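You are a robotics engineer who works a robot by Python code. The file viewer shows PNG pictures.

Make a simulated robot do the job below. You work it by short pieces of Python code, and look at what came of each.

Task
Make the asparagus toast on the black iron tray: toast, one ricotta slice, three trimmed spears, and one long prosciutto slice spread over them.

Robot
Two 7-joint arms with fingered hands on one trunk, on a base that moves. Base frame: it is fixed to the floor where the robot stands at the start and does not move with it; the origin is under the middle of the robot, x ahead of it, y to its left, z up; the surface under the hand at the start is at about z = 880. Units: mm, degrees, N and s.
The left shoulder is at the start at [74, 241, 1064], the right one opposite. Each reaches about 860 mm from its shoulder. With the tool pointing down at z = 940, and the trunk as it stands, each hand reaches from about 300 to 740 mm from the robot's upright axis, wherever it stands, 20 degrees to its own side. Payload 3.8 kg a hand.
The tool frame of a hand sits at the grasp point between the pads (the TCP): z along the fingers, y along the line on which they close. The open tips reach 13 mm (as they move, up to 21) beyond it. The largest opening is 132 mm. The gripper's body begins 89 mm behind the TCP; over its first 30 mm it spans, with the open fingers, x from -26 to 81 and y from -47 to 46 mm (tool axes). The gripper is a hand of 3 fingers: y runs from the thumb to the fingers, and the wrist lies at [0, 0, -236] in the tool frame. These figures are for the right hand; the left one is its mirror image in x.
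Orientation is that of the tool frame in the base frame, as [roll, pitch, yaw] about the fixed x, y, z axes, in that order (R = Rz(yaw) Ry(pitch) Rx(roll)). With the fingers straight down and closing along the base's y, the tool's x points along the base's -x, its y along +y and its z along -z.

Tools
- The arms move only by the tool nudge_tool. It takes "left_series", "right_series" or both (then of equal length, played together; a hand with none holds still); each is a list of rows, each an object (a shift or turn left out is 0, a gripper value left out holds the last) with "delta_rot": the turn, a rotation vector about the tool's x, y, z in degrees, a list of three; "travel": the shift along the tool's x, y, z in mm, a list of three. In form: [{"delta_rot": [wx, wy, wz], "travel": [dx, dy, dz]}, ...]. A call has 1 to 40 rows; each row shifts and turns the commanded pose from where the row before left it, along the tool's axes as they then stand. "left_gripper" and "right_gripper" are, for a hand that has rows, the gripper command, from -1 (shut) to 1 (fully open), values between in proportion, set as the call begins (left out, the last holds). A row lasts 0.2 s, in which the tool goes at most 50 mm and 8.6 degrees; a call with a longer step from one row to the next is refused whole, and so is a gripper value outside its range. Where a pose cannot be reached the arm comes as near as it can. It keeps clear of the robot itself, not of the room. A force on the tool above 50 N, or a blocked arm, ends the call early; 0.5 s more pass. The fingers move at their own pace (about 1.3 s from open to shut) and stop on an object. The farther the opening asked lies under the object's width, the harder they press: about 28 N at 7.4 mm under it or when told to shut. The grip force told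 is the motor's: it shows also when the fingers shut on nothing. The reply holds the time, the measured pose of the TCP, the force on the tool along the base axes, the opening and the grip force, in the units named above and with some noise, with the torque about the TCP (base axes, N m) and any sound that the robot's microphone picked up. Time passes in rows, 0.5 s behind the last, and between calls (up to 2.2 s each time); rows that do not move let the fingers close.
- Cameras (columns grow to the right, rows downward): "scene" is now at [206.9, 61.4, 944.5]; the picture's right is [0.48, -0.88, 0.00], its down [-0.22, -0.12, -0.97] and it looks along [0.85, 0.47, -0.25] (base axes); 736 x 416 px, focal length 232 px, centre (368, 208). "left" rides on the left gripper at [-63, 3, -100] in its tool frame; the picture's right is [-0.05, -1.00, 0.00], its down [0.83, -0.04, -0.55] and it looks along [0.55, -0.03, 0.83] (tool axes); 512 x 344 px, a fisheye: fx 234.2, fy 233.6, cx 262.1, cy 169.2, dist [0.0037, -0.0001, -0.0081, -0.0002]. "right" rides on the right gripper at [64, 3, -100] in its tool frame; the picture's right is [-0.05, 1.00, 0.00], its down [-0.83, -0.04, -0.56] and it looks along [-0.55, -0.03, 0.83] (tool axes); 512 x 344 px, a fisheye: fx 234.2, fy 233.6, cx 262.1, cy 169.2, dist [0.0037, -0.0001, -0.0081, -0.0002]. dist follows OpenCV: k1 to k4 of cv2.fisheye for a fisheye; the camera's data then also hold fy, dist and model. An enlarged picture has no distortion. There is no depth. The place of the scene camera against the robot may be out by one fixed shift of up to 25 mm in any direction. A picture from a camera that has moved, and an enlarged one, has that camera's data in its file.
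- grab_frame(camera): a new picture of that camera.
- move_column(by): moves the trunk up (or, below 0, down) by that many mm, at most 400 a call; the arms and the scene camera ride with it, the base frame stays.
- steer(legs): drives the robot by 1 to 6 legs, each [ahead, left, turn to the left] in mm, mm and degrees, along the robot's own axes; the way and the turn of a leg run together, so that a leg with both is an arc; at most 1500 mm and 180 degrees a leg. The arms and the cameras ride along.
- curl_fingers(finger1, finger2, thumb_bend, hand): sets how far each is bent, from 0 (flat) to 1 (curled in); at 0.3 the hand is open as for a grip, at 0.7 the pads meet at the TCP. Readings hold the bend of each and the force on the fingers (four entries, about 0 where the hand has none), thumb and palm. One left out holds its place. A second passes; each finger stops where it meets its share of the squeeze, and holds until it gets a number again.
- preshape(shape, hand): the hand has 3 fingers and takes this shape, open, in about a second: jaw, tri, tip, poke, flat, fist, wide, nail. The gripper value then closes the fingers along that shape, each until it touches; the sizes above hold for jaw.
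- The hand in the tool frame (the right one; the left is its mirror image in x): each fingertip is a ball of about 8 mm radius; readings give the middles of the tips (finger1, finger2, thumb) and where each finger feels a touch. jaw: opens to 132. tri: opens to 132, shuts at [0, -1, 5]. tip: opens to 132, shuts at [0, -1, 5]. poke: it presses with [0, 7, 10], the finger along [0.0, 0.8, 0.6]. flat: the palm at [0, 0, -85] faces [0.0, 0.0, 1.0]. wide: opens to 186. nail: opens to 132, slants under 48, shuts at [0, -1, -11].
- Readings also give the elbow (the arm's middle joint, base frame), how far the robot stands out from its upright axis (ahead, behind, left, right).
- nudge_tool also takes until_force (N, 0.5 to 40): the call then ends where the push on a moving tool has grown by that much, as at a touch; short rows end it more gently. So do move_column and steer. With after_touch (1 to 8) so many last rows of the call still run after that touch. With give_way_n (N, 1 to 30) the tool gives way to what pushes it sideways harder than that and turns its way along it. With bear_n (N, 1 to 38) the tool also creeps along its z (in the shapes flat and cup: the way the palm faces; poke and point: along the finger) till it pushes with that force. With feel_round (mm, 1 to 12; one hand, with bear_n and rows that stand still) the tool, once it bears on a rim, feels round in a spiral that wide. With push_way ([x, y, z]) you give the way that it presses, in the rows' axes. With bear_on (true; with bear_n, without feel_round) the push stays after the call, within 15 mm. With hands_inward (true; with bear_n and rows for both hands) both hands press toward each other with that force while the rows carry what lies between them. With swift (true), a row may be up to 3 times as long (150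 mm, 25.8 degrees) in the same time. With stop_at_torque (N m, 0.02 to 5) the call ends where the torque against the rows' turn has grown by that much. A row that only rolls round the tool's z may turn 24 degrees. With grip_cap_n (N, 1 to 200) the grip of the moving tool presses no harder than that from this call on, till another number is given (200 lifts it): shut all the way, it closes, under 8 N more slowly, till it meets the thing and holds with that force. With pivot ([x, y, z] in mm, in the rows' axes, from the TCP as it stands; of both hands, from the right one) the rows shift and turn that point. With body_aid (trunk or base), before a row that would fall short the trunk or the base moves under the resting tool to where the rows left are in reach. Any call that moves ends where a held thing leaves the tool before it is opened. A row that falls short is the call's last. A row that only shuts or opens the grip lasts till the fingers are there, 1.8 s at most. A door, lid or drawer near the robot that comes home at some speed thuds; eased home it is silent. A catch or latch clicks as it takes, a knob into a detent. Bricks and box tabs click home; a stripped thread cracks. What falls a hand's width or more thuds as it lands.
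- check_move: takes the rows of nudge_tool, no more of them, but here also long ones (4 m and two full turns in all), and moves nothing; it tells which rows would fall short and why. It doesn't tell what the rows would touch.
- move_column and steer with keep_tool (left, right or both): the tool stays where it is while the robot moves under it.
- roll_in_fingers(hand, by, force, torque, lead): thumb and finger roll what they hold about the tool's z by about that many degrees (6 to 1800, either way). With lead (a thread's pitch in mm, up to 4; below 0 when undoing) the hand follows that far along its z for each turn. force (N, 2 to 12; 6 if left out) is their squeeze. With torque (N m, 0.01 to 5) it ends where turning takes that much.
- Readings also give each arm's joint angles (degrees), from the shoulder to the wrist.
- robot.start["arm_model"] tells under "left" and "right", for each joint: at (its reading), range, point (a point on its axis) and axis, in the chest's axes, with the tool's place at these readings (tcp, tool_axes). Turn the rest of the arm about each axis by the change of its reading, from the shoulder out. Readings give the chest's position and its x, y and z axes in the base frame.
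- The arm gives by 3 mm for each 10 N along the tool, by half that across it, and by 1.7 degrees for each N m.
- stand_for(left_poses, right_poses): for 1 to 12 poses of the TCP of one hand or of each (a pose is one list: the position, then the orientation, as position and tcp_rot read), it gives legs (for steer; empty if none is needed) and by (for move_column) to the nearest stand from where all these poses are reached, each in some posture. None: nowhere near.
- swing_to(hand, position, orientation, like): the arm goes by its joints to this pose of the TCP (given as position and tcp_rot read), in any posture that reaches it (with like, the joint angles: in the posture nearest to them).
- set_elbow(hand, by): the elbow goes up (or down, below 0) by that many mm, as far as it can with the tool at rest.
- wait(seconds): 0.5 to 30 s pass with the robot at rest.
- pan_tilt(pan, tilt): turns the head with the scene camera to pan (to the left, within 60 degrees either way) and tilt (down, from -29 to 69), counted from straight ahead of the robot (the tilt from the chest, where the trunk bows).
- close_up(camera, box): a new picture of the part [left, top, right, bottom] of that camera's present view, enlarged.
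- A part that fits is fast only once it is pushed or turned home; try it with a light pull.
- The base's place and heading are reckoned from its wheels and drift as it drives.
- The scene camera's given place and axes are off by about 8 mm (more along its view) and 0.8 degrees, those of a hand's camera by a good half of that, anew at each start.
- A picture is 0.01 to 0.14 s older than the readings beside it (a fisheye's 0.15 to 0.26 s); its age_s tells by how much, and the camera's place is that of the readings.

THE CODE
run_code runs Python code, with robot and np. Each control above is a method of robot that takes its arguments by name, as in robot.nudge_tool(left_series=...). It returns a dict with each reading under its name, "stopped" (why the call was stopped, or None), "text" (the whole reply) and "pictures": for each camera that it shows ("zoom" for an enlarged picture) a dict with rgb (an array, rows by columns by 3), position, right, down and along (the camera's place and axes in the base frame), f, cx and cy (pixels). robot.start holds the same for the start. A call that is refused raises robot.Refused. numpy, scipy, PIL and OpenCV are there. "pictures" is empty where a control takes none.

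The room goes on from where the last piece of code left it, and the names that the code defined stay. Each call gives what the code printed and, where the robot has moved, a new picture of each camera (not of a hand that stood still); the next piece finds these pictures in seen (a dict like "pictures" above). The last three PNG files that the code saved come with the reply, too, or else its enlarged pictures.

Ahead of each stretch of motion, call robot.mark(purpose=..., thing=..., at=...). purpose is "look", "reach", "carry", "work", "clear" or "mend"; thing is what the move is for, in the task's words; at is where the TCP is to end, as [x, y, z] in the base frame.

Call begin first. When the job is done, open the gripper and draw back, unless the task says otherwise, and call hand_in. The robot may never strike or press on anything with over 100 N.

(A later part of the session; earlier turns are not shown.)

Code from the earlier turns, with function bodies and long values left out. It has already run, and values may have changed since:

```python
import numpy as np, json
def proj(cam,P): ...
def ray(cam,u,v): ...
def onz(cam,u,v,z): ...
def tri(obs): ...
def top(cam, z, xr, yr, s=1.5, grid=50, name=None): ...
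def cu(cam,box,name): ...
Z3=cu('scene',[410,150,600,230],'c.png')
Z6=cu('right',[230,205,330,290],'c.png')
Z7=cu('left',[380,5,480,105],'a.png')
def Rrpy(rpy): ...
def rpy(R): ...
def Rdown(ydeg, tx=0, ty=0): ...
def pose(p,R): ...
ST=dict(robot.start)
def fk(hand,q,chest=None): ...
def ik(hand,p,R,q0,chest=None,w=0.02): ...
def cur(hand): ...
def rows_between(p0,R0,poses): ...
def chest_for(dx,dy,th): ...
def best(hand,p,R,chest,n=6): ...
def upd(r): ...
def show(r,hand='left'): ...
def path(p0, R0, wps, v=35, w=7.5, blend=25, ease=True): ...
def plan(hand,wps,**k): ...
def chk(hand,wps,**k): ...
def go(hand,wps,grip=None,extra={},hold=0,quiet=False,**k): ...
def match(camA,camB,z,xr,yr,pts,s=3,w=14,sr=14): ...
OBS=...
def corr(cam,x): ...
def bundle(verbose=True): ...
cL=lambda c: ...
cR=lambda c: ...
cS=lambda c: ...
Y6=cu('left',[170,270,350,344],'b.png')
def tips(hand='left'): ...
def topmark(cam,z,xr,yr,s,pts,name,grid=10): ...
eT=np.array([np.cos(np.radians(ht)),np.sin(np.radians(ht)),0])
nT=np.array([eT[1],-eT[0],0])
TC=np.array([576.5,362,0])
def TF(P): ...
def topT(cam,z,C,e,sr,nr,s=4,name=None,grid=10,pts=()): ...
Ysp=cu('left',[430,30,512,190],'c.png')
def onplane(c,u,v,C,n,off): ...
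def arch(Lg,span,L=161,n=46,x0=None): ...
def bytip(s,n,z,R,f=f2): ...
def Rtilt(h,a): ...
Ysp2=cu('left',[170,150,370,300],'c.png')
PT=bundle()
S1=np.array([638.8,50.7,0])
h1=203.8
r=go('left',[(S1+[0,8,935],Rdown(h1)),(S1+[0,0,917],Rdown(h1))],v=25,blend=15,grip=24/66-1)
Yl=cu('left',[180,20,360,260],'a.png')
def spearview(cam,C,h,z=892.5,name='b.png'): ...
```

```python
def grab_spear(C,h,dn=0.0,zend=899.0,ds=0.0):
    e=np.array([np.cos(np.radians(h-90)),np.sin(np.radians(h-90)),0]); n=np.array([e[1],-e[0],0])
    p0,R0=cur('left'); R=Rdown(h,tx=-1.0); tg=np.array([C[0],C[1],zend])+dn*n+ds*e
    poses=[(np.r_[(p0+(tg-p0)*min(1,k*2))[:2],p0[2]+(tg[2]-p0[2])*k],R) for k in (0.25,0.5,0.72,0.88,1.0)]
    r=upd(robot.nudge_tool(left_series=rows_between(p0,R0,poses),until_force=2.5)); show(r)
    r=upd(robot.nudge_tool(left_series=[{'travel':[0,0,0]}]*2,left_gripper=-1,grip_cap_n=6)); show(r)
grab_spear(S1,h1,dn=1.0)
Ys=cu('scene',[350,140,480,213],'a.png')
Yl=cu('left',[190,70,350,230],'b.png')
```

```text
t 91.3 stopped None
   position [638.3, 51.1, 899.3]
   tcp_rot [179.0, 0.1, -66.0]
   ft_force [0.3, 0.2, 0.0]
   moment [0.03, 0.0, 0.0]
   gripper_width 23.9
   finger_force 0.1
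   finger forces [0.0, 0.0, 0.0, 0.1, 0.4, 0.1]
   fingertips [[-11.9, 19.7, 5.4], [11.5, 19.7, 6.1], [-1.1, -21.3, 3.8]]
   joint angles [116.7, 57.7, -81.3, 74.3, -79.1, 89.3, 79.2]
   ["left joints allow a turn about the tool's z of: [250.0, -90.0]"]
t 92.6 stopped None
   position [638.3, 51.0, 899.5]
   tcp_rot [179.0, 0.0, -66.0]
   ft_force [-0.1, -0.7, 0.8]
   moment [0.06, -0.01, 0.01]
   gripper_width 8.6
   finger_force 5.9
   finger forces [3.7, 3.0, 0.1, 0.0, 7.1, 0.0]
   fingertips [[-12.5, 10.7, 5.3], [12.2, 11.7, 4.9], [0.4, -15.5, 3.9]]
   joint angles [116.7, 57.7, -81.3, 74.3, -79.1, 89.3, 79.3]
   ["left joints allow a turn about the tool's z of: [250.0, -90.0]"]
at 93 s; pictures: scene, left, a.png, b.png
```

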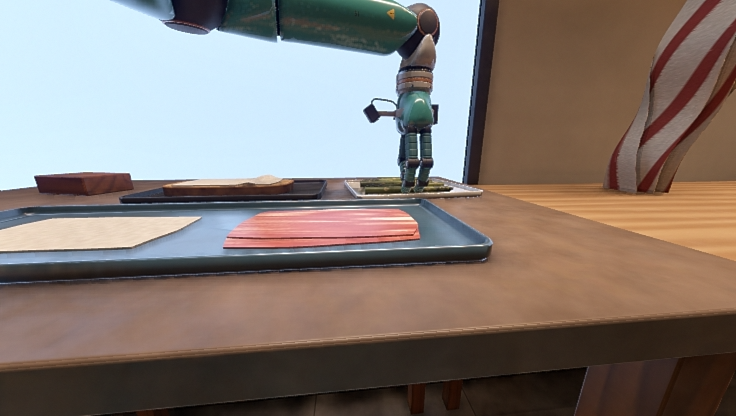

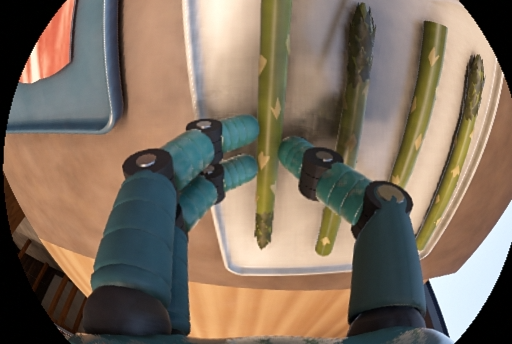

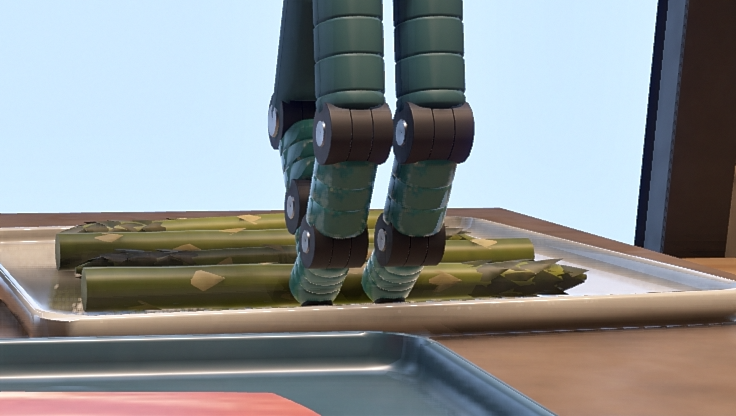

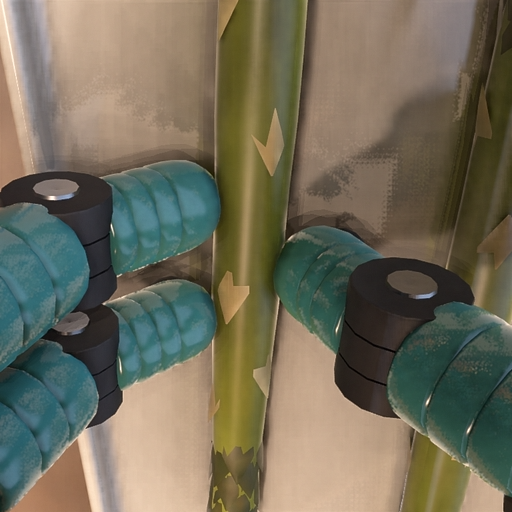

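```python
def carry_spear(s,n,h=200.6,zh=932):
    p0,R0=cur('left'); tg=TC+s*eT+n*nT
    robot.mark(purpose='carry',thing='asparagus spear',at=[float(a) for a in tg+[0,0,917]])
    R=Rdown(h,tx=-1.0)
    wp=[(p0+[0,0,48],R0),(tg+[0,0,952],R),(tg+[0,0,zh],R)]
    r=chk('left',wp,v=32,blend=22)
    if 'every row' in r['text']:
        poses=[(p0+[0,0,4],R0)]; poses+=path(poses[0][0],R0,wp,v=32,blend=22)
        r=upd(robot.nudge_tool(left_series=rows_between(p0,R0,poses))); show(r)
        print(TF(cur('left')[0]),[TF(t) for t in tips()])
carry_spear(15,24)
Ys=cu('scene',[150,140,320,226],'a.png')
Yl=cu('left',[130,0,400,270],'b.png')
topT(cL(Yl),903,TC,eT,(-130,130),(-80,80),name='c.png',pts=tips());
```

```text
14 every row is in reach
left fingertips at the last pose, as now bent (base frame): [[582.0, 392.0, 925.0], [590.0, 370.0, 926.0], [611.0, 390.0, 927.0]]
t 96.0 stopped None
   position [597.4, 385.7, 929.9]
   tcp_rot [178.8, 0.1, -69.6]
   ft_force [0.0, 0.8, -0.3]
   moment [-0.02, 0.0, 0.0]
   gripper_width 8.5
   finger_force 5.9
   finger forces [3.5, 3.0, 0.1, 0.1, 6.6, 0.0]
   fingertips [[-12.5, 11.1, 5.6], [11.8, 10.8, 6.0], [0.4, -15.5, 3.9]]
   joint angles [105.9, 99.7, -78.0, 83.3, -75.5, 91.2, 42.2]
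   ["left joints allow a turn about the tool's z of: [210.0, -130.0]"]
[ 15.1  27.7 929.9] [array([ 27.6,  16.4, 924.6]), array([  3.3,  16.9, 924.1]), array([ 14.8,  43.2, 925.7])]
at 96 s; pictures: scene, left, a.png, b.png, c.png
```

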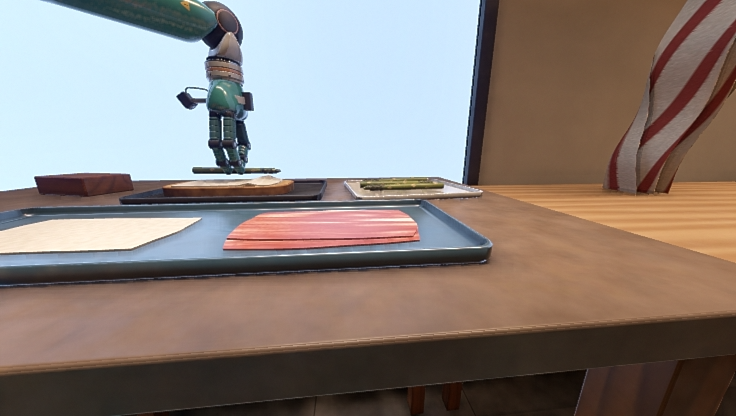

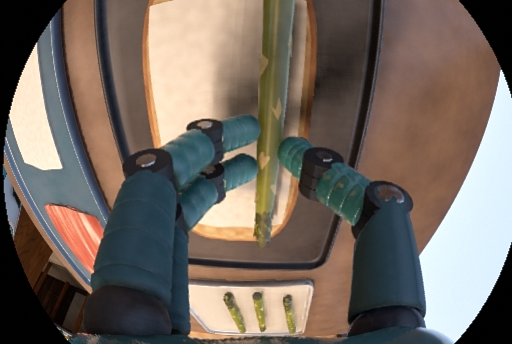

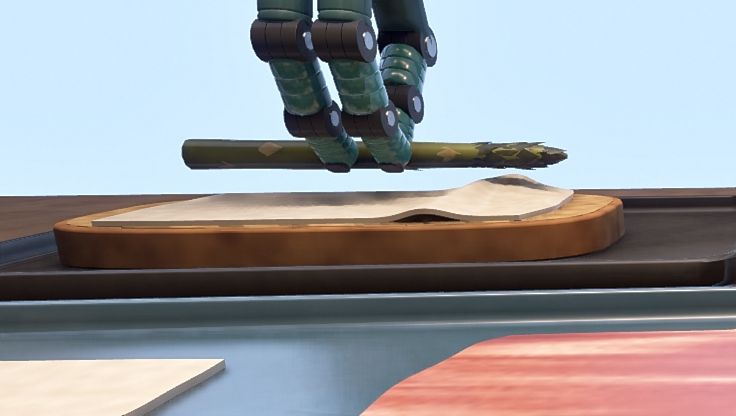

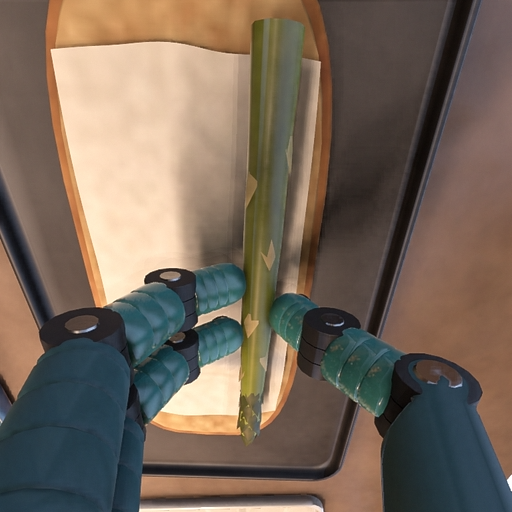

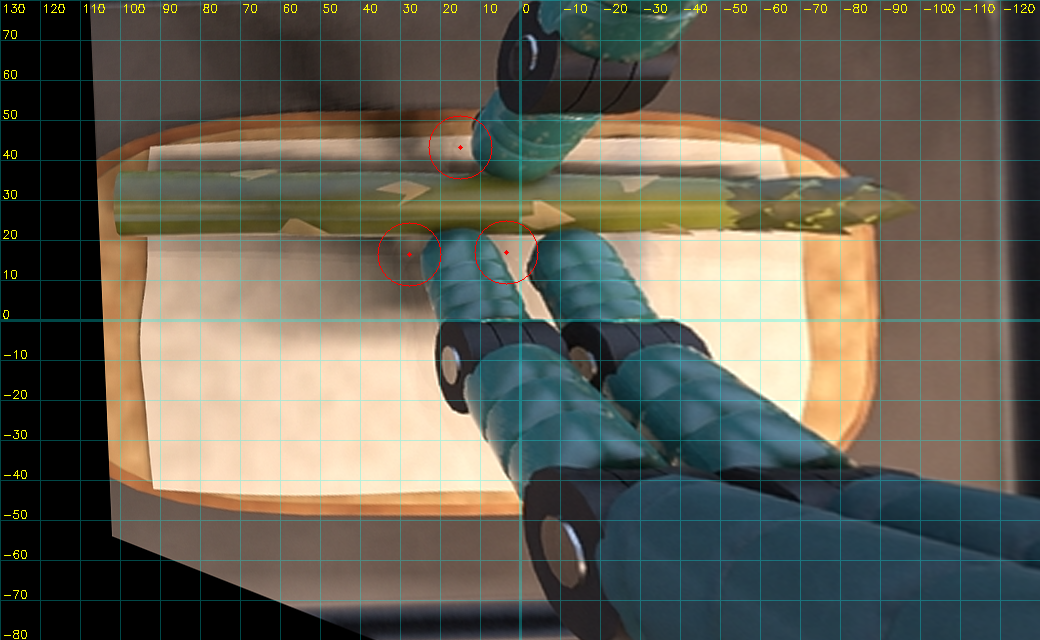

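```python
def lower_spear(s,n,h=200.6,zend=915.5,f=3.0):
    p0,R0=cur('left'); R=Rdown(h,tx=-1.0); tg=TC+s*eT+n*nT+[0,0,zend]
    poses=[(np.r_[(p0+(tg-p0)*min(1,k*2.2))[:2],p0[2]+(tg[2]-p0[2])*k],R) for k in (0.25,0.48,0.66,0.8,0.9,1.0)]
    r=upd(robot.nudge_tool(left_series=rows_between(p0,R0,poses),until_force=f)); show(r)
    print(TF(cur('left')[0]),[TF(t) for t in tips()])
lower_spear(15,26)
Ys=cu('scene',[150,140,320,226],'a.png')
```

```text
t 98.0 stopped stopped in row 6 (left hand): the force on the tool changed by as much as was asked; the commanded pose now lies on the row's line, as far along as the tool got
   position [594.7, 383.7, 918.1]
   tcp_rot [178.9, 0.1, -69.6]
   ft_force [-1.4, -0.2, 1.2]
   moment [0.01, 0.0, 0.01]
   gripper_width 8.6
   finger_force 5.5
   finger forces [3.4, 3.8, 0.1, 0.1, 6.4, 0.1]
   fingertips [[-12.4, 12.6, 6.2], [11.8, 10.8, 6.0], [0.4, -15.5, 3.9]]
   joint angles [104.5, 100.0, -78.3, 84.8, -75.5, 89.2, 42.8]
   ["left joints allow a turn about the tool's z of: [210.0, -130.0]", "stopped in row 6 (left hand): the force on the tool changed by as much as was asked; the commanded pose now lies on the row's line, as far along as the tool got"]
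[ 14.2  24.5 918.1] [array([ 26.5,  11.7, 912.2]), array([  2.3,  13.7, 912.3]), array([ 13.9,  39.9, 913.9])]
at 98 s; pictures: scene, left, a.png
```

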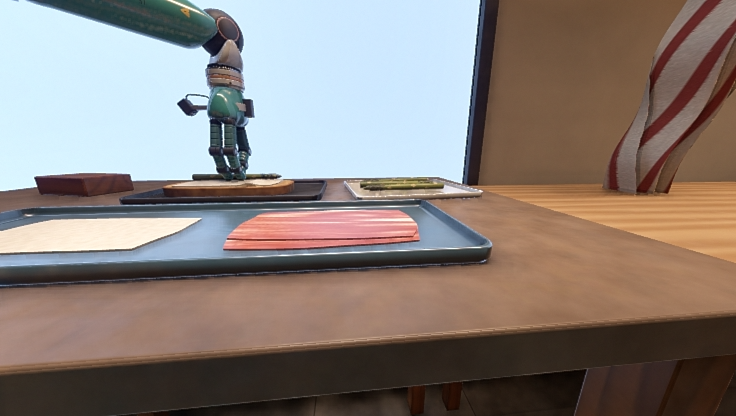

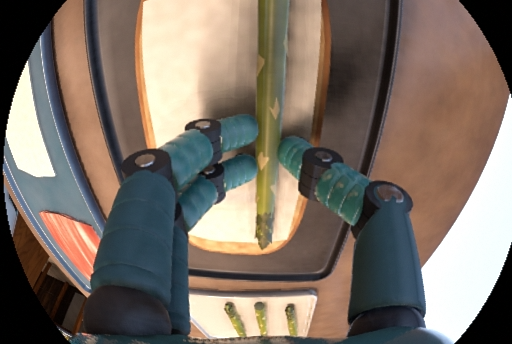

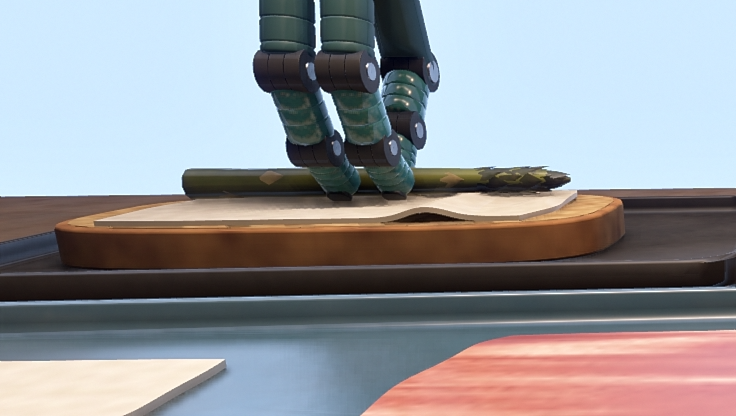

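```python
def release_spear(w=24,dn=0.0):
    p0,R0=cur('left')
    robot.mark(purpose='clear',thing='asparagus spear',at=[float(a) for a in p0+[0,0,35]])
    poses=[(p0+[0,0,0.6]+dn*nT*0.6,R0),(p0+[0,0,1.2]+dn*nT,R0),(p0+[0,0,5]+dn*nT,R0),(p0+[0,0,15]+dn*nT,R0),(p0+[0,0,27]+dn*nT,R0)]
    r=upd(robot.nudge_tool(left_series=rows_between(p0,R0,poses),left_gripper=w/66-1,grip_cap_n=12)); show(r)
release_spear()
Ys=cu('scene',[150,140,320,226],'a.png')
Yl=cu('left',[130,0,400,270],'b.png')
topT(cL(Yl),908,TC,eT,(-130,130),(-80,80),name='c.png',pts=tips());
```

```text
t 100.4 stopped None
   position [596.0, 382.9, 946.0]
   tcp_rot [178.9, 0.1, -69.6]
   ft_force [0.1, 0.7, -0.2]
   moment [-0.01, 0.02, 0.02]
   gripper_width 23.2
   finger_force 0.1
   finger forces [0.0, 0.1, 0.1, 0.0, 0.0, 0.0]
   fingertips [[-11.9, 21.3, 4.8], [12.0, 19.8, 5.7], [-0.1, -21.3, 4.0]]
   joint angles [106.7, 99.8, -76.3, 83.2, -75.7, 93.5, 42.6]
   ["left joints allow a turn about the tool's z of: [210.0, -130.0]"]
at 100 s; pictures: scene, left, a.png, b.png, c.png
```

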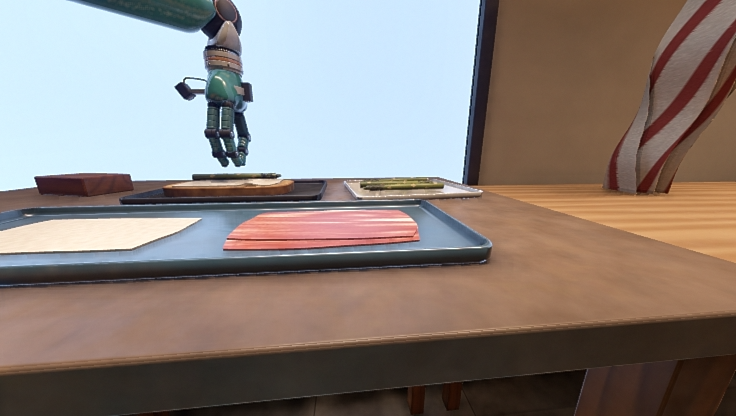

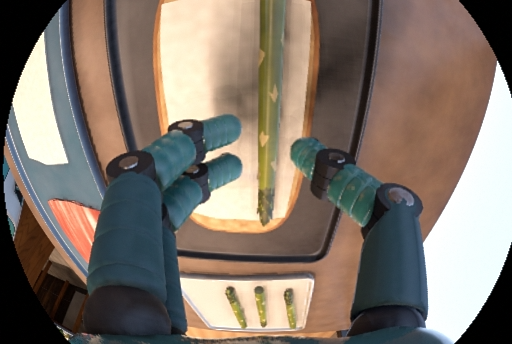

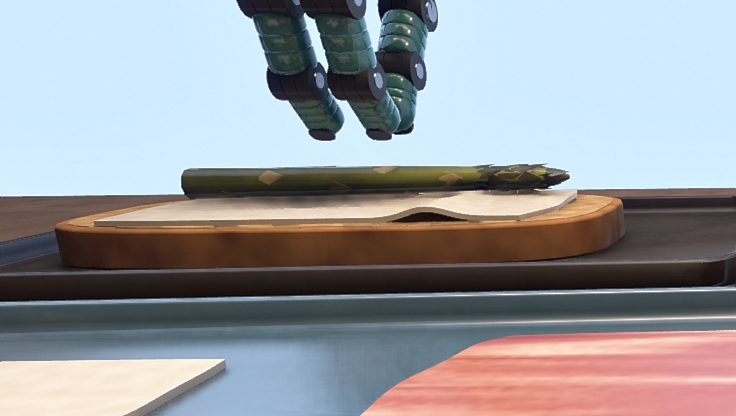

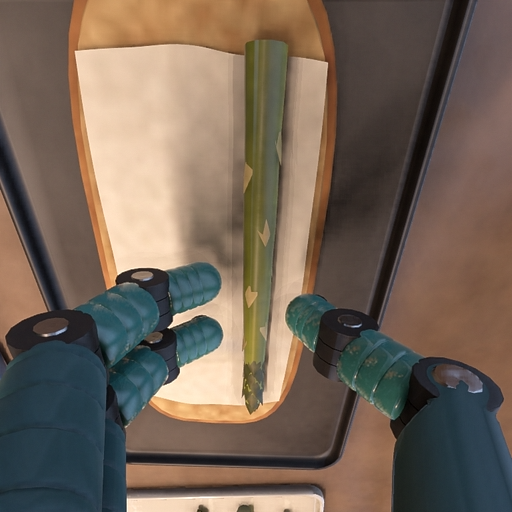

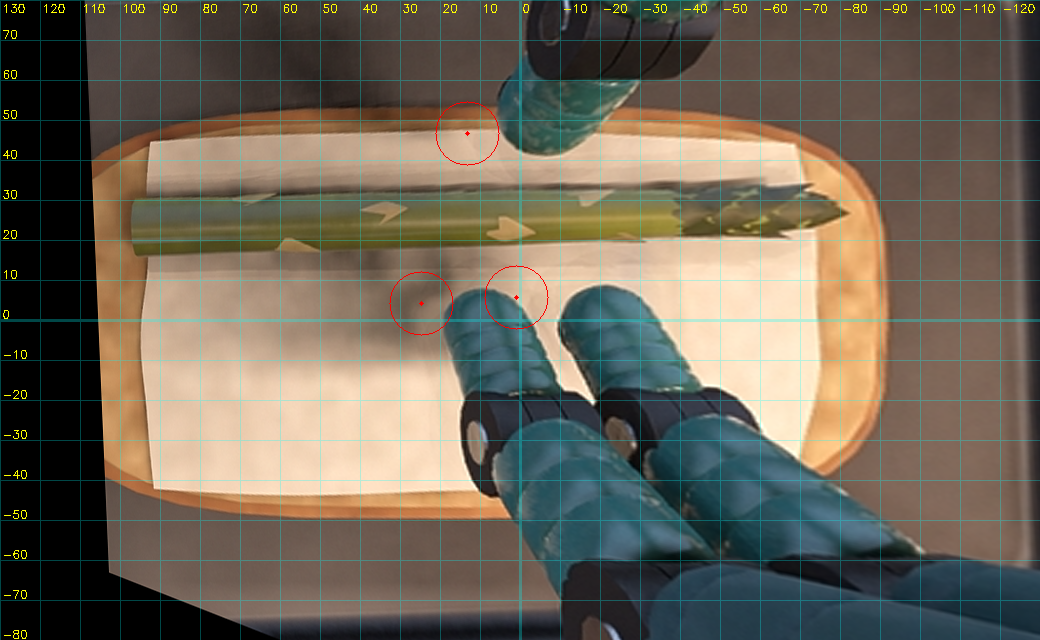

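```python
S2=np.array([682.2,62.2,0]); h2=207.0
robot.mark(purpose='reach',thing='second asparagus spear',at=[682,62,900])
wp=[(S2+[0,0,948],Rdown(h2,tx=-1)),(S2+[0,0,917],Rdown(h2,tx=-1))]
r=chk('left',wp,v=34,blend=26)
if 'every row' in r['text']:
    r=go('left',wp,v=34,blend=26)
    Yl=cu('left',[180,20,360,260],'a.png')
    spearview(cL(Yl),S2,h2)
```

```text
12 every row is in reach
left fingertips at the last pose, as now bent (base frame): [[658.0, 65.0, 912.0], [670.0, 44.0, 911.0], [701.0, 73.0, 912.0]]
t 103.2 stopped None
   position [682.9, 63.4, 916.2]
   tcp_rot [179.0, -0.3, -63.1]
   ft_force [0.4, 0.4, 0.1]
   moment [0.0, -0.01, 0.01]
   gripper_width 23.6
   finger_force 0.2
   finger forces [0.0, 0.0, 0.0, 0.0, 0.0, 0.0]
   fingertips [[-11.9, 21.3, 4.8], [12.0, 19.8, 5.7], [-0.1, -21.3, 4.0]]
   joint angles [115.0, 52.3, -75.6, 58.3, -83.2, 94.2, 71.9]
   ["left joints allow a turn about the tool's z of: [240.0, -100.0]"]
tcp s,n,z 0.8 1.2 916.2
at 103 s; pictures: scene, left, a.png, b.png
```

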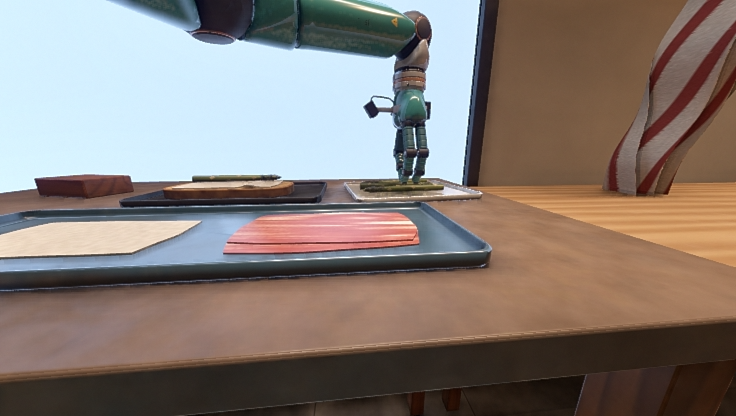

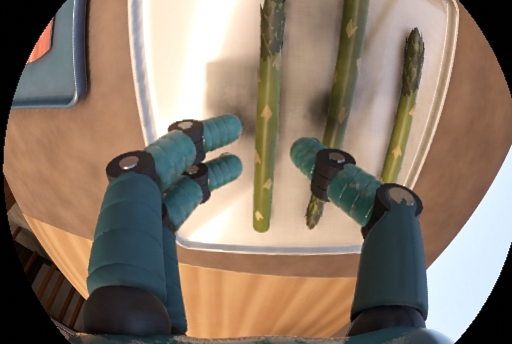

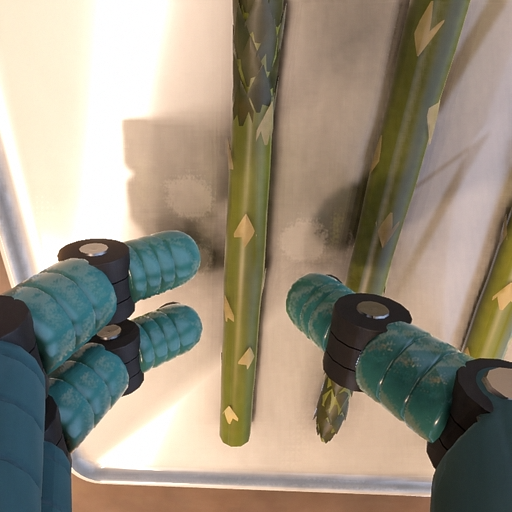

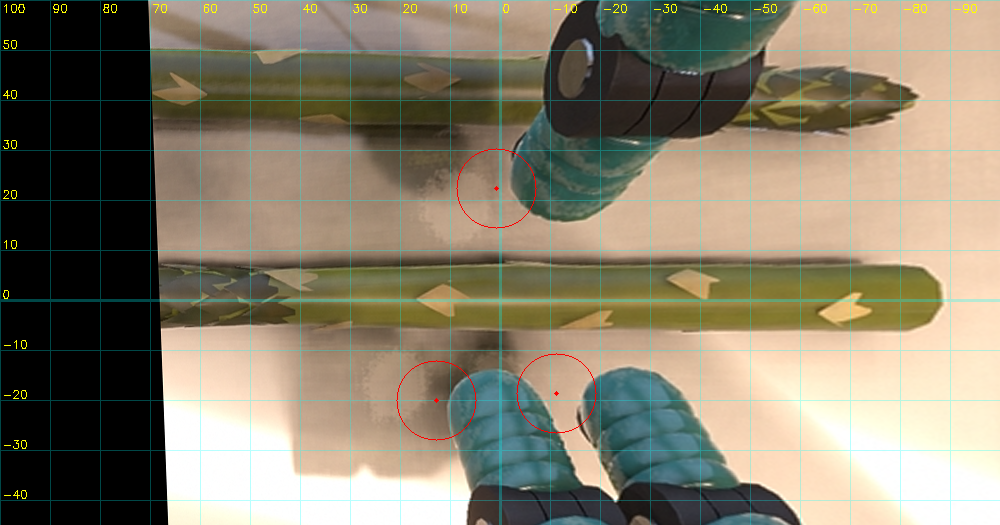

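```python
grab_spear(S2,h2,dn=-0.3,zend=899.3)
if min(ST['left_finger forces'][0],ST['left_finger forces'][1],ST['left_finger forces'][4])>1:
    carry_spear(8.5,-4,h=201)
    Ys=cu('scene',[150,140,320,226],'a.png')
    Yl=cu('left',[130,0,400,270],'b.png')
    topT(cL(Yl),909,TC,eT,(-130,130),(-80,80),name='c.png',pts=tips());
```

```text
t 104.5 stopped None
   position [680.5, 63.8, 898.4]
   tcp_rot [179.1, 0.1, -62.6]
   ft_force [0.6, -0.2, -0.3]
   moment [0.0, 0.0, 0.03]
   gripper_width 23.6
   finger_force 0.1
   finger forces [0.0, 0.0, 0.1, 0.0, 0.1, 0.0]
   fingertips [[-11.9, 21.3, 4.8], [12.0, 19.8, 5.7], [-0.1, -21.3, 4.0]]
   joint angles [113.5, 52.3, -76.0, 59.6, -83.8, 92.8, 73.3]
   ["left joints allow a turn about the tool's z of: [240.0, -100.0]"]
t 105.8 stopped None
   position [680.5, 63.5, 898.6]
   tcp_rot [179.1, 0.1, -62.6]
   ft_force [0.4, -0.7, 0.1]
   moment [0.0, -0.03, -0.01]
   gripper_width 8.8
   finger_force 5.6
   finger forces [2.7, 3.2, 0.1, 0.0, 5.8, 0.0]
   fingertips [[-11.4, 12.1, 5.7], [11.8, 12.3, 6.3], [0.2, -13.5, 3.7]]
   joint angles [113.5, 52.3, -76.0, 59.6, -83.8, 92.8, 73.3]
   ["left joints allow a turn about the tool's z of: [240.0, -100.0]"]
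14 every row is in reach
left fingertips at the last pose, as now bent (base frame): [[556.0, 375.0, 928.0], [564.0, 352.0, 927.0], [584.0, 373.0, 929.0]]
t 109.2 stopped None
   position [569.5, 367.0, 932.2]
   tcp_rot [179.1, 0.0, -68.9]
   ft_force [-0.4, -1.0, 0.0]
   moment [-0.02, -0.02, -0.03]
   gripper_width 8.5
   finger_force 5.5
   finger forces [2.9, 3.1, 0.0, 0.0, 5.8, 0.0]
   fingertips [[-11.4, 12.1, 5.7], [11.8, 12.3, 6.3], [0.2, -13.5, 3.7]]
   joint angles [102.1, 103.1, -73.4, 92.4, -75.1, 90.4, 48.6]
   ["left joints allow a turn about the tool's z of: [220.0, -120.0]"]
[  7.1  -4.9 932.2] [array([ 18.3, -17.3, 926.7]), array([ -4.9, -17. , 926.1]), array([  7.2,   8.6, 928.3])]
at 109 s; pictures: scene, left, a.png, b.png, c.png
```

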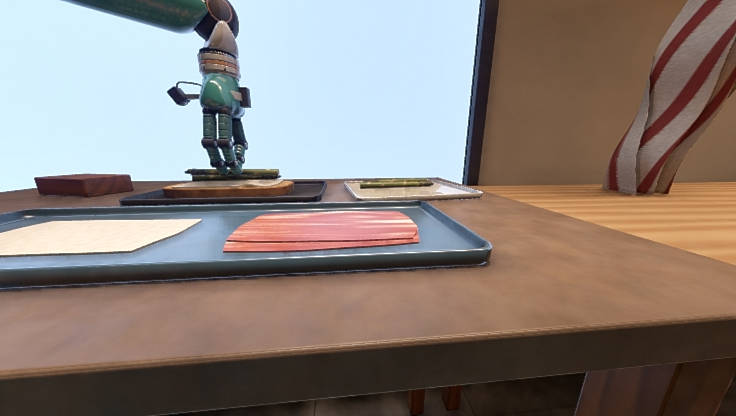

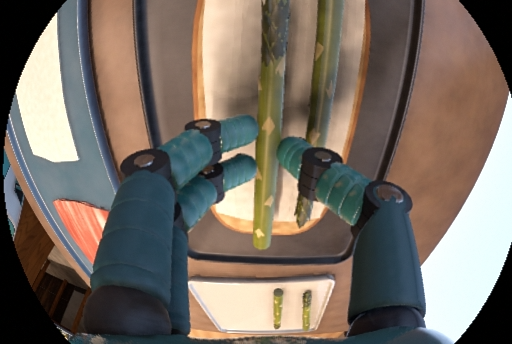

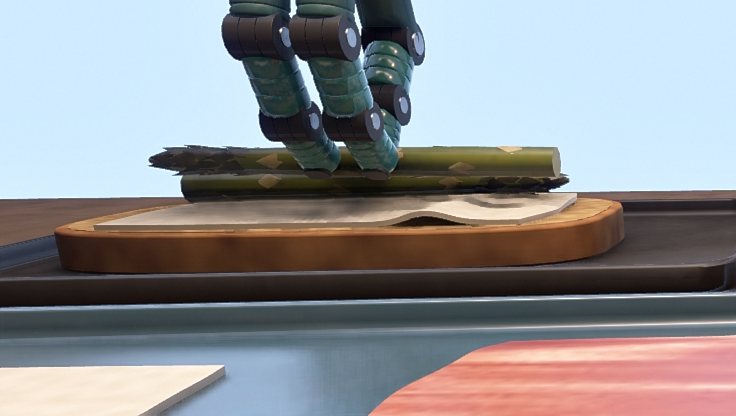

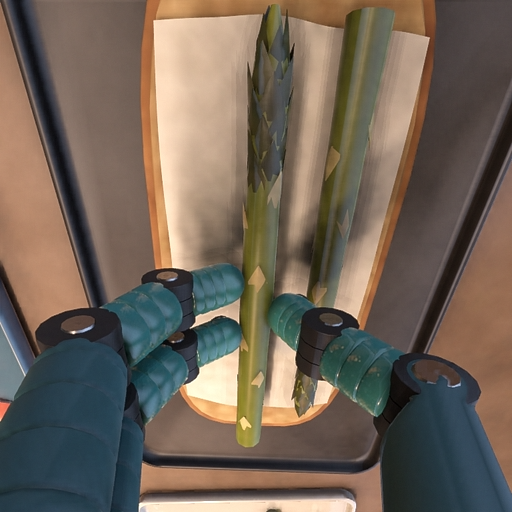

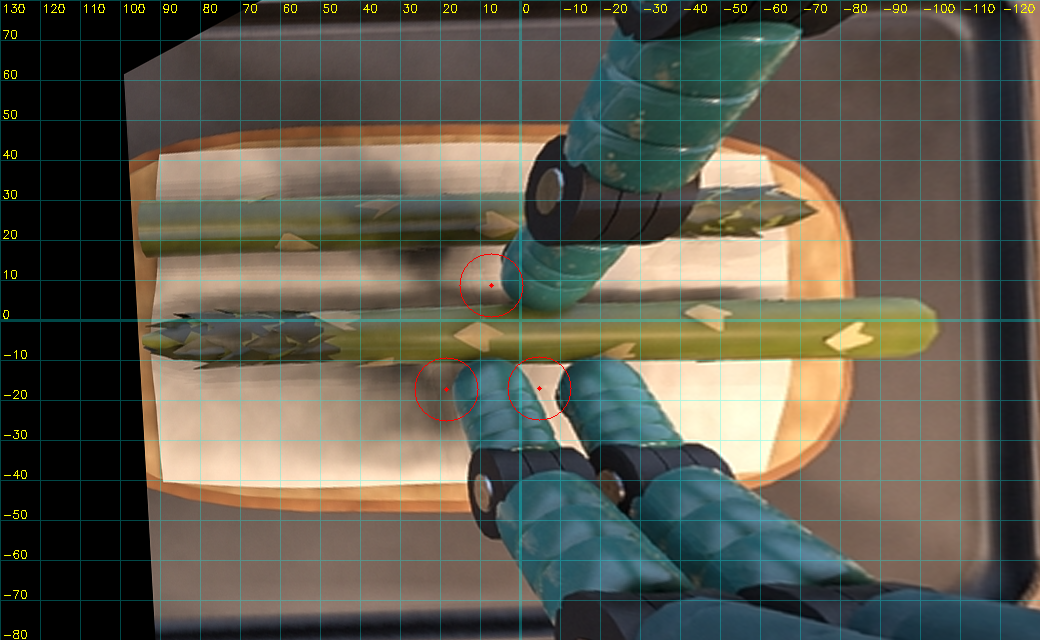

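```python
lower_spear(8.5,-3.3,h=201.1)
release_spear(w=16,dn=-2.5)
Ys=cu('scene',[150,140,320,226],'a.png')
Yl=cu('left',[130,0,400,270],'b.png')
topT(cL(Yl),908,TC,eT,(-130,130),(-80,80),name='c.png',pts=tips());
```

```text
t 111.2 stopped stopped in row 6 (left hand): the force on the tool changed by as much as was asked; the commanded pose now lies on the row's line, as far along as the tool got
   position [572.2, 370.4, 917.7]
   tcp_rot [179.1, 0.0, -68.9]
   ft_force [-0.6, -0.5, 1.1]
   moment [0.0, 0.01, 0.0]
   gripper_width 8.4
   finger_force 6.1
   finger forces [3.4, 3.6, 0.0, 0.0, 6.0, 0.0]
   fingertips [[-11.4, 12.1, 5.7], [11.8, 12.3, 6.3], [0.2, -13.5, 3.7]]
   joint angles [100.5, 103.0, -73.9, 92.3, -75.4, 88.3, 48.1]
   ["left joints allow a turn about the tool's z of: [220.0, -120.0]", "stopped in row 6 (left hand): the force on the tool changed by as much as was asked; the commanded pose now lies on the row's line, as far along as the tool got"]
[  9.4  -1.2 917.7] [array([ 20.5, -13.6, 912.2]), array([ -2.7, -13.3, 911.6]), array([  9.4,  12.3, 913.8])]
t 112.5 stopped None
   position [568.8, 369.9, 945.0]
   tcp_rot [179.1, 0.0, -68.9]
   ft_force [0.2, -0.4, -0.7]
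   moment [0.01, 0.01, 0.02]
   gripper_width 15.1
   finger_force 0.1
   finger forces [0.0, 0.1, 0.1, 0.0, 0.0, 0.0]
   fingertips [[-12.2, 16.0, 4.8], [12.3, 17.4, 6.5], [-0.1, -18.7, 4.4]]
   joint angles [102.4, 103.5, -71.7, 92.0, -74.9, 92.6, 48.3]
   ["left joints allow a turn about the tool's z of: [220.0, -120.0]"]
at 113 s; pictures: scene, left, a.png, b.png, c.png
```

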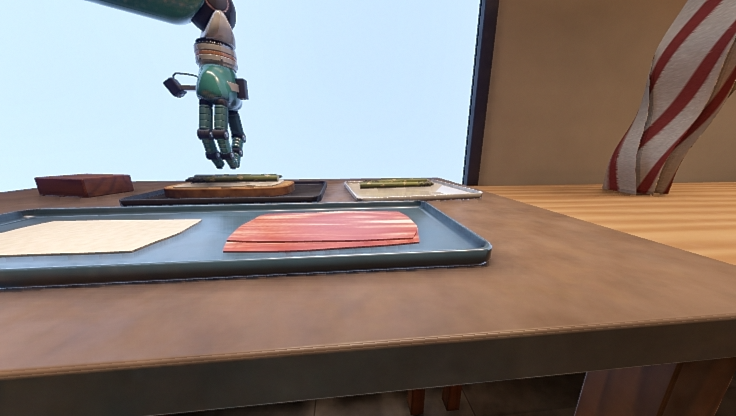

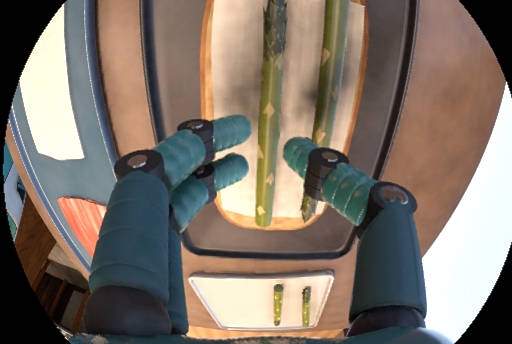

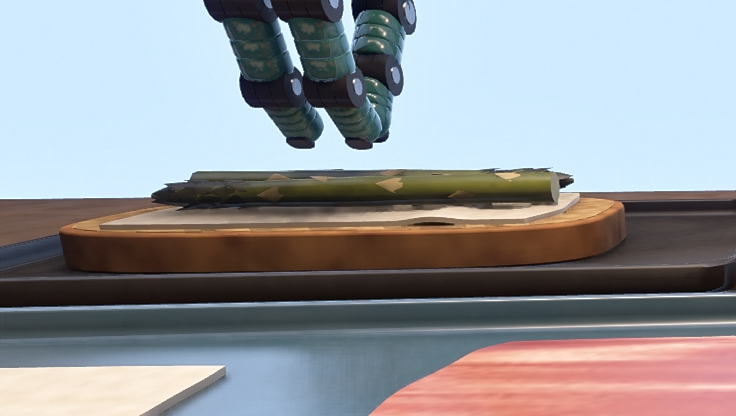

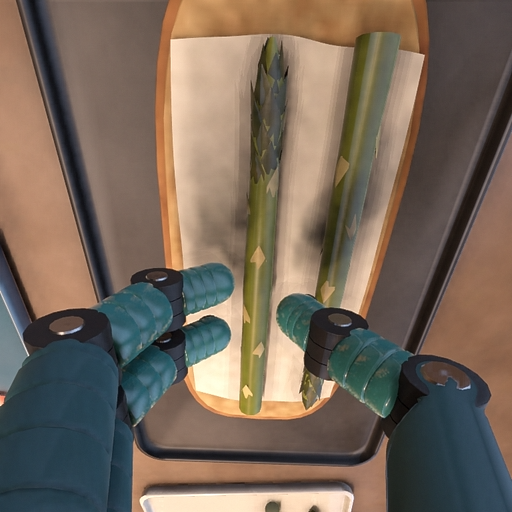

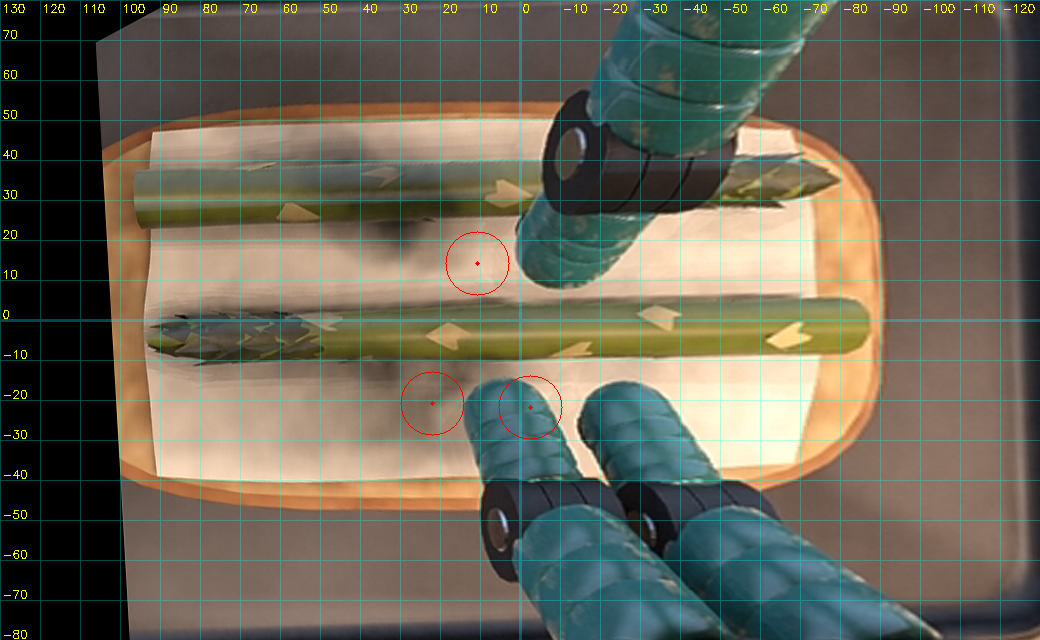

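```python
S3=np.array([718.0,85.2,0]); h3=205.7
robot.mark(purpose='reach',thing='third asparagus spear',at=[718,85,900])
wp=[(S3+[0,0,948],Rdown(h3,tx=-1)),(S3+[0,0,917],Rdown(h3,tx=-1))]
r=chk('left',wp,v=34,blend=26)
if 'every row' in r['text']:
    r=go('left',wp,v=34,blend=26,grip=24/66-1)
    Yl=cu('left',[180,20,360,260],'a.png')
    spearview(cL(Yl),S3,h3)
```

```text
12 every row is in reach
left fingertips at the last pose, as now bent (base frame): [[698.0, 87.0, 912.0], [707.0, 65.0, 911.0], [734.0, 91.0, 912.0]]
t 115.3 stopped None
   position [716.9, 83.7, 917.1]
   tcp_rot [179.0, 0.2, -64.3]
   ft_force [-0.7, 0.2, 0.5]
   moment [-0.03, -0.01, 0.01]
   gripper_width 22.5
   finger_force 0.0
   finger forces [0.0, 0.0, 0.0, 0.1, 0.0, 0.1]
   fingertips [[-11.5, 20.2, 4.9], [11.6, 19.8, 5.5], [0.2, -21.2, 4.2]]
   joint angles [114.9, 46.8, -73.6, 41.9, -86.8, 96.2, 59.5]
   ["left joints allow a turn about the tool's z of: [230.0, -110.0]"]
tcp s,n,z -0.9 -1.6 917.1
at 115 s; pictures: scene, left, a.png, b.png
```

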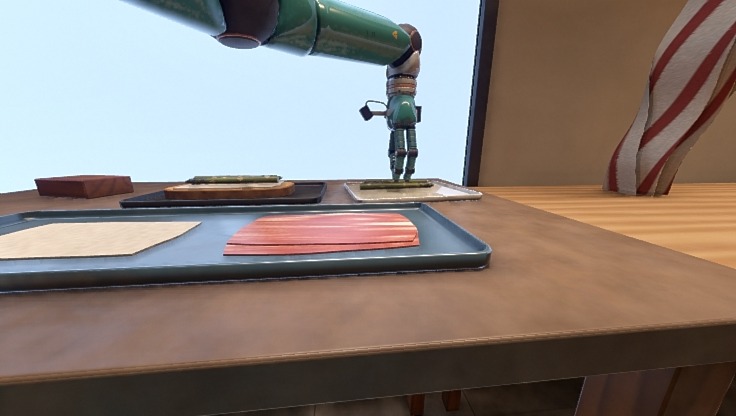

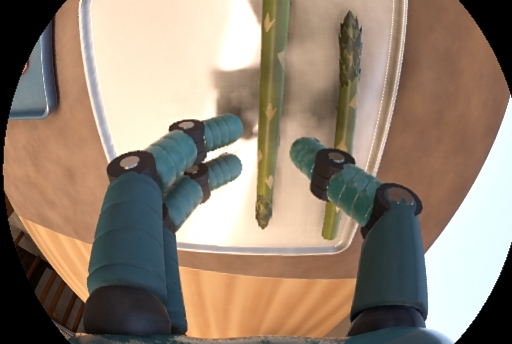

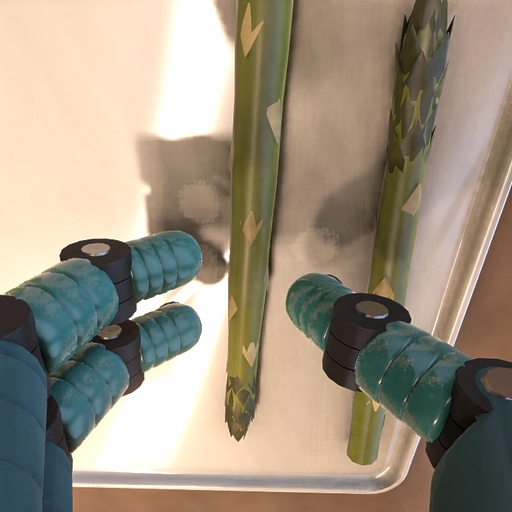

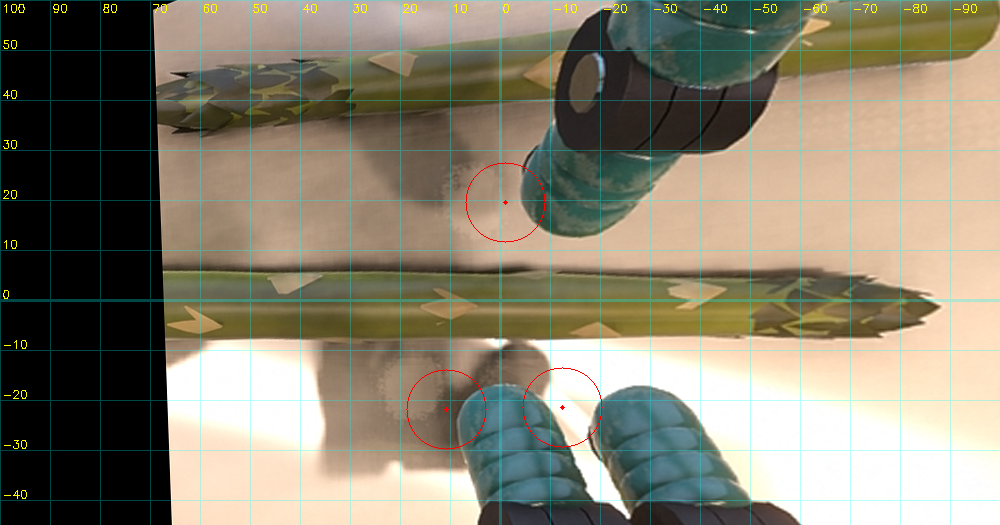

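```python
grab_spear(S3,h3,dn=-1.5,zend=899.3,ds=-0.5)
if min(ST['left_finger forces'][0],ST['left_finger forces'][1],ST['left_finger forces'][4])>1:
    carry_spear(11,-36,h=201)
    Ys=cu('scene',[150,140,320,226],'a.png')
    Yl=cu('left',[150,0,420,270],'b.png')
    topT(cL(Yl),909,TC,eT,(-130,130),(-80,80),name='c.png',pts=tips());
```

```text
t 116.6 stopped None
   position [716.3, 84.6, 899.5]
   tcp_rot [179.0, 0.1, -64.4]
   ft_force [0.7, 0.9, 1.0]
   moment [0.01, -0.03, 0.02]
   gripper_width 22.5
   finger_force 0.1
   finger forces [0.1, 0.1, 0.0, 0.1, 0.3, 0.0]
   fingertips [[-11.5, 20.2, 4.9], [11.6, 19.8, 5.5], [0.2, -21.2, 4.2]]
   joint angles [113.2, 46.8, -73.7, 42.7, -87.0, 94.5, 59.8]
   ["left joints allow a turn about the tool's z of: [230.0, -110.0]"]
t 118.0 stopped None
   position [716.4, 84.6, 899.6]
   tcp_rot [179.0, 0.1, -64.4]
   ft_force [-0.2, 0.4, -0.3]
   moment [-0.02, 0.03, 0.0]
   gripper_width 8.9
   finger_force 5.8
   finger forces [2.8, 3.0, 0.1, 0.0, 5.7, 0.1]
   fingertips [[-11.9, 12.6, 5.3], [11.8, 12.0, 6.3], [0.3, -14.3, 3.3]]
   joint angles [113.3, 46.8, -73.7, 42.7, -87.0, 94.5, 59.8]
   ["left joints allow a turn about the tool's z of: [230.0, -110.0]"]
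14 every row is in reach
left fingertips at the last pose, as now bent (base frame): [[524.0, 366.0, 925.0], [534.0, 344.0, 924.0], [554.0, 365.0, 926.0]]
t 121.4 stopped None
   position [540.5, 361.3, 932.1]
   tcp_rot [179.1, 0.0, -68.9]
   ft_force [0.9, 0.2, -0.8]
   moment [0.02, -0.02, -0.04]
   gripper_width 8.9
   finger_force 6.2
   finger forces [2.7, 2.9, 0.0, 0.0, 5.6, 0.1]
   fingertips [[-11.9, 12.6, 5.3], [11.8, 12.0, 6.3], [0.3, -14.3, 3.3]]
   joint angles [95.6, 107.3, -67.7, 100.4, -73.9, 88.7, 52.1]
   ["left joints allow a turn about the tool's z of: [220.0, -120.0]"]
[ 11.7 -34.1 932.1] [array([ 23.3, -47. , 927. ]), array([-4.00e-01, -4.59e+01,  9.26e+02]), array([ 11.6, -19.8, 928.6])]
at 121 s; pictures: scene, left, a.png, b.png, c.png
```

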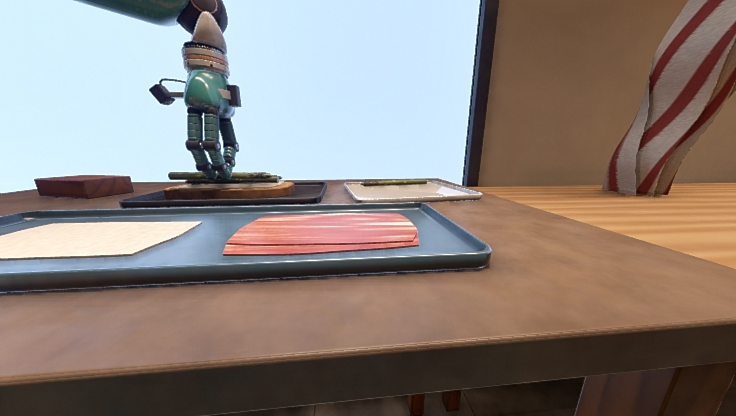

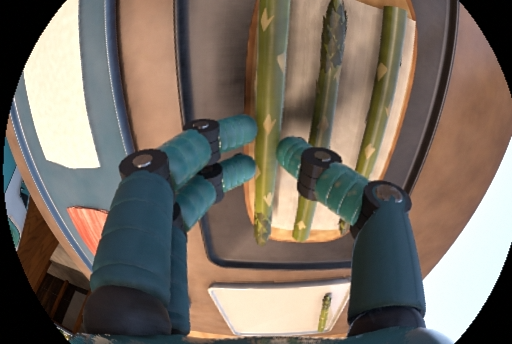

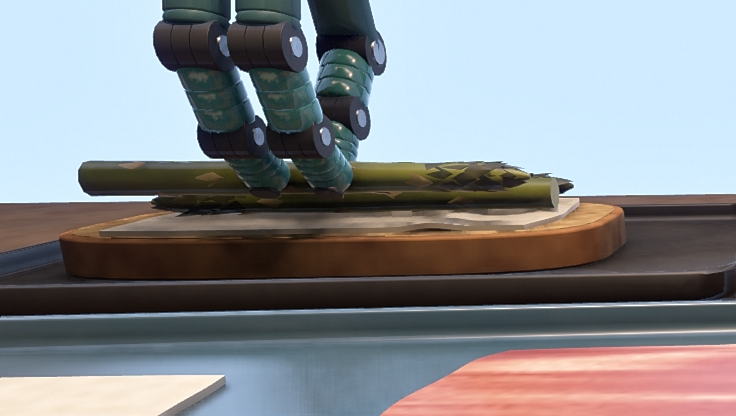

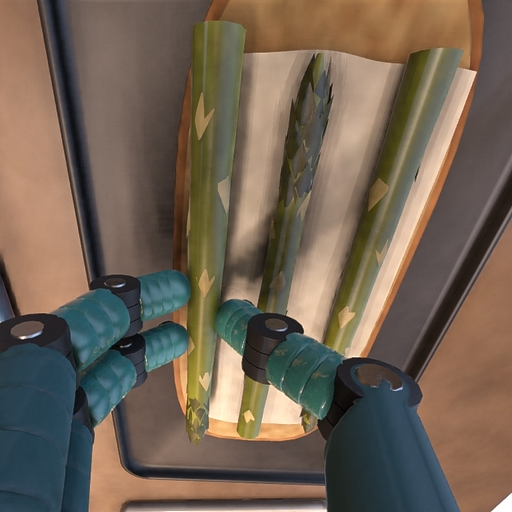

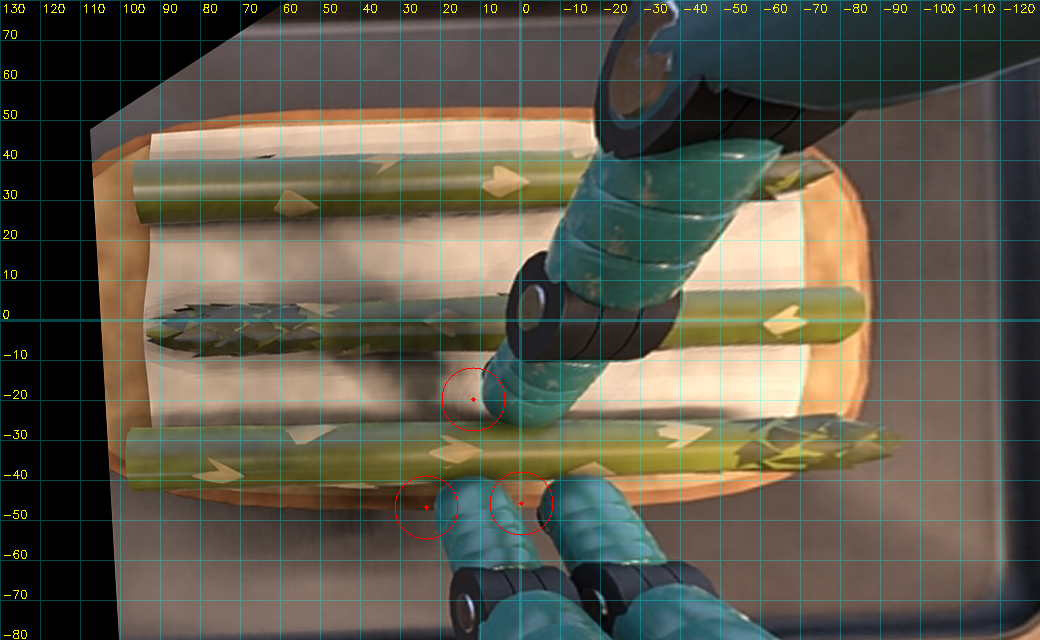

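```python
p0,R0=cur('left'); R=Rdown(201.1,tx=-1.0)
seq=[(11,-34.3,928.5),(10,-34.3,924),(9.5,-34,921.3),(9.5,-32.3,920.2),(9.5,-30.2,920),(9.5,-28.3,919.8),(9.5,-28.3,918),(9.5,-28.3,916.7),(9.5,-28.3,915.5)]
poses=[(TC+s*eT+n*nT+[0,0,z],R) for s,n,z in seq]
r=upd(robot.nudge_tool(left_series=rows_between(p0,R0,poses),until_force=2.8)); show(r); print(TF(cur('left')[0]),[TF(t) for t in tips()])
Ys=cu('scene',[150,140,320,226],'a.png')
Yl=cu('left',[150,0,420,270],'b.png')
topT(cL(Yl),909,TC,eT,(-130,130),(-80,80),name='c.png',pts=tips());
```

```text
t 123.7 stopped stopped in row 9 (left hand): the force on the tool changed by as much as was asked; the commanded pose now lies on the row's line, as far along as the tool got
   position [546.0, 359.4, 919.5]
   tcp_rot [178.9, -0.2, -69.2]
   ft_force [0.1, -0.1, 0.6]
   moment [0.0, -0.02, 0.01]
   gripper_width 9.3
   finger_force 6.1
   finger forces [3.1, 3.5, 0.0, 0.1, 6.9, 0.0]
   fingertips [[-11.9, 12.6, 5.3], [11.8, 12.0, 6.3], [0.9, -13.1, 4.9]]
   joint angles [94.1, 106.3, -68.2, 99.6, -74.3, 86.7, 51.4]
   ["left joints allow a turn about the tool's z of: [220.0, -120.0]", "stopped in row 9 (left hand): the force on the tool changed by as much as was asked; the commanded pose now lies on the row's line, as far along as the tool got"]
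[  8.  -29.5 919.5] [array([ 19.7, -42.4, 914.4]), array([ -4. , -41.5, 913.5]), array([  7.3, -16.5, 914.4])]
at 124 s; pictures: scene, left, a.png, b.png, c.png
```

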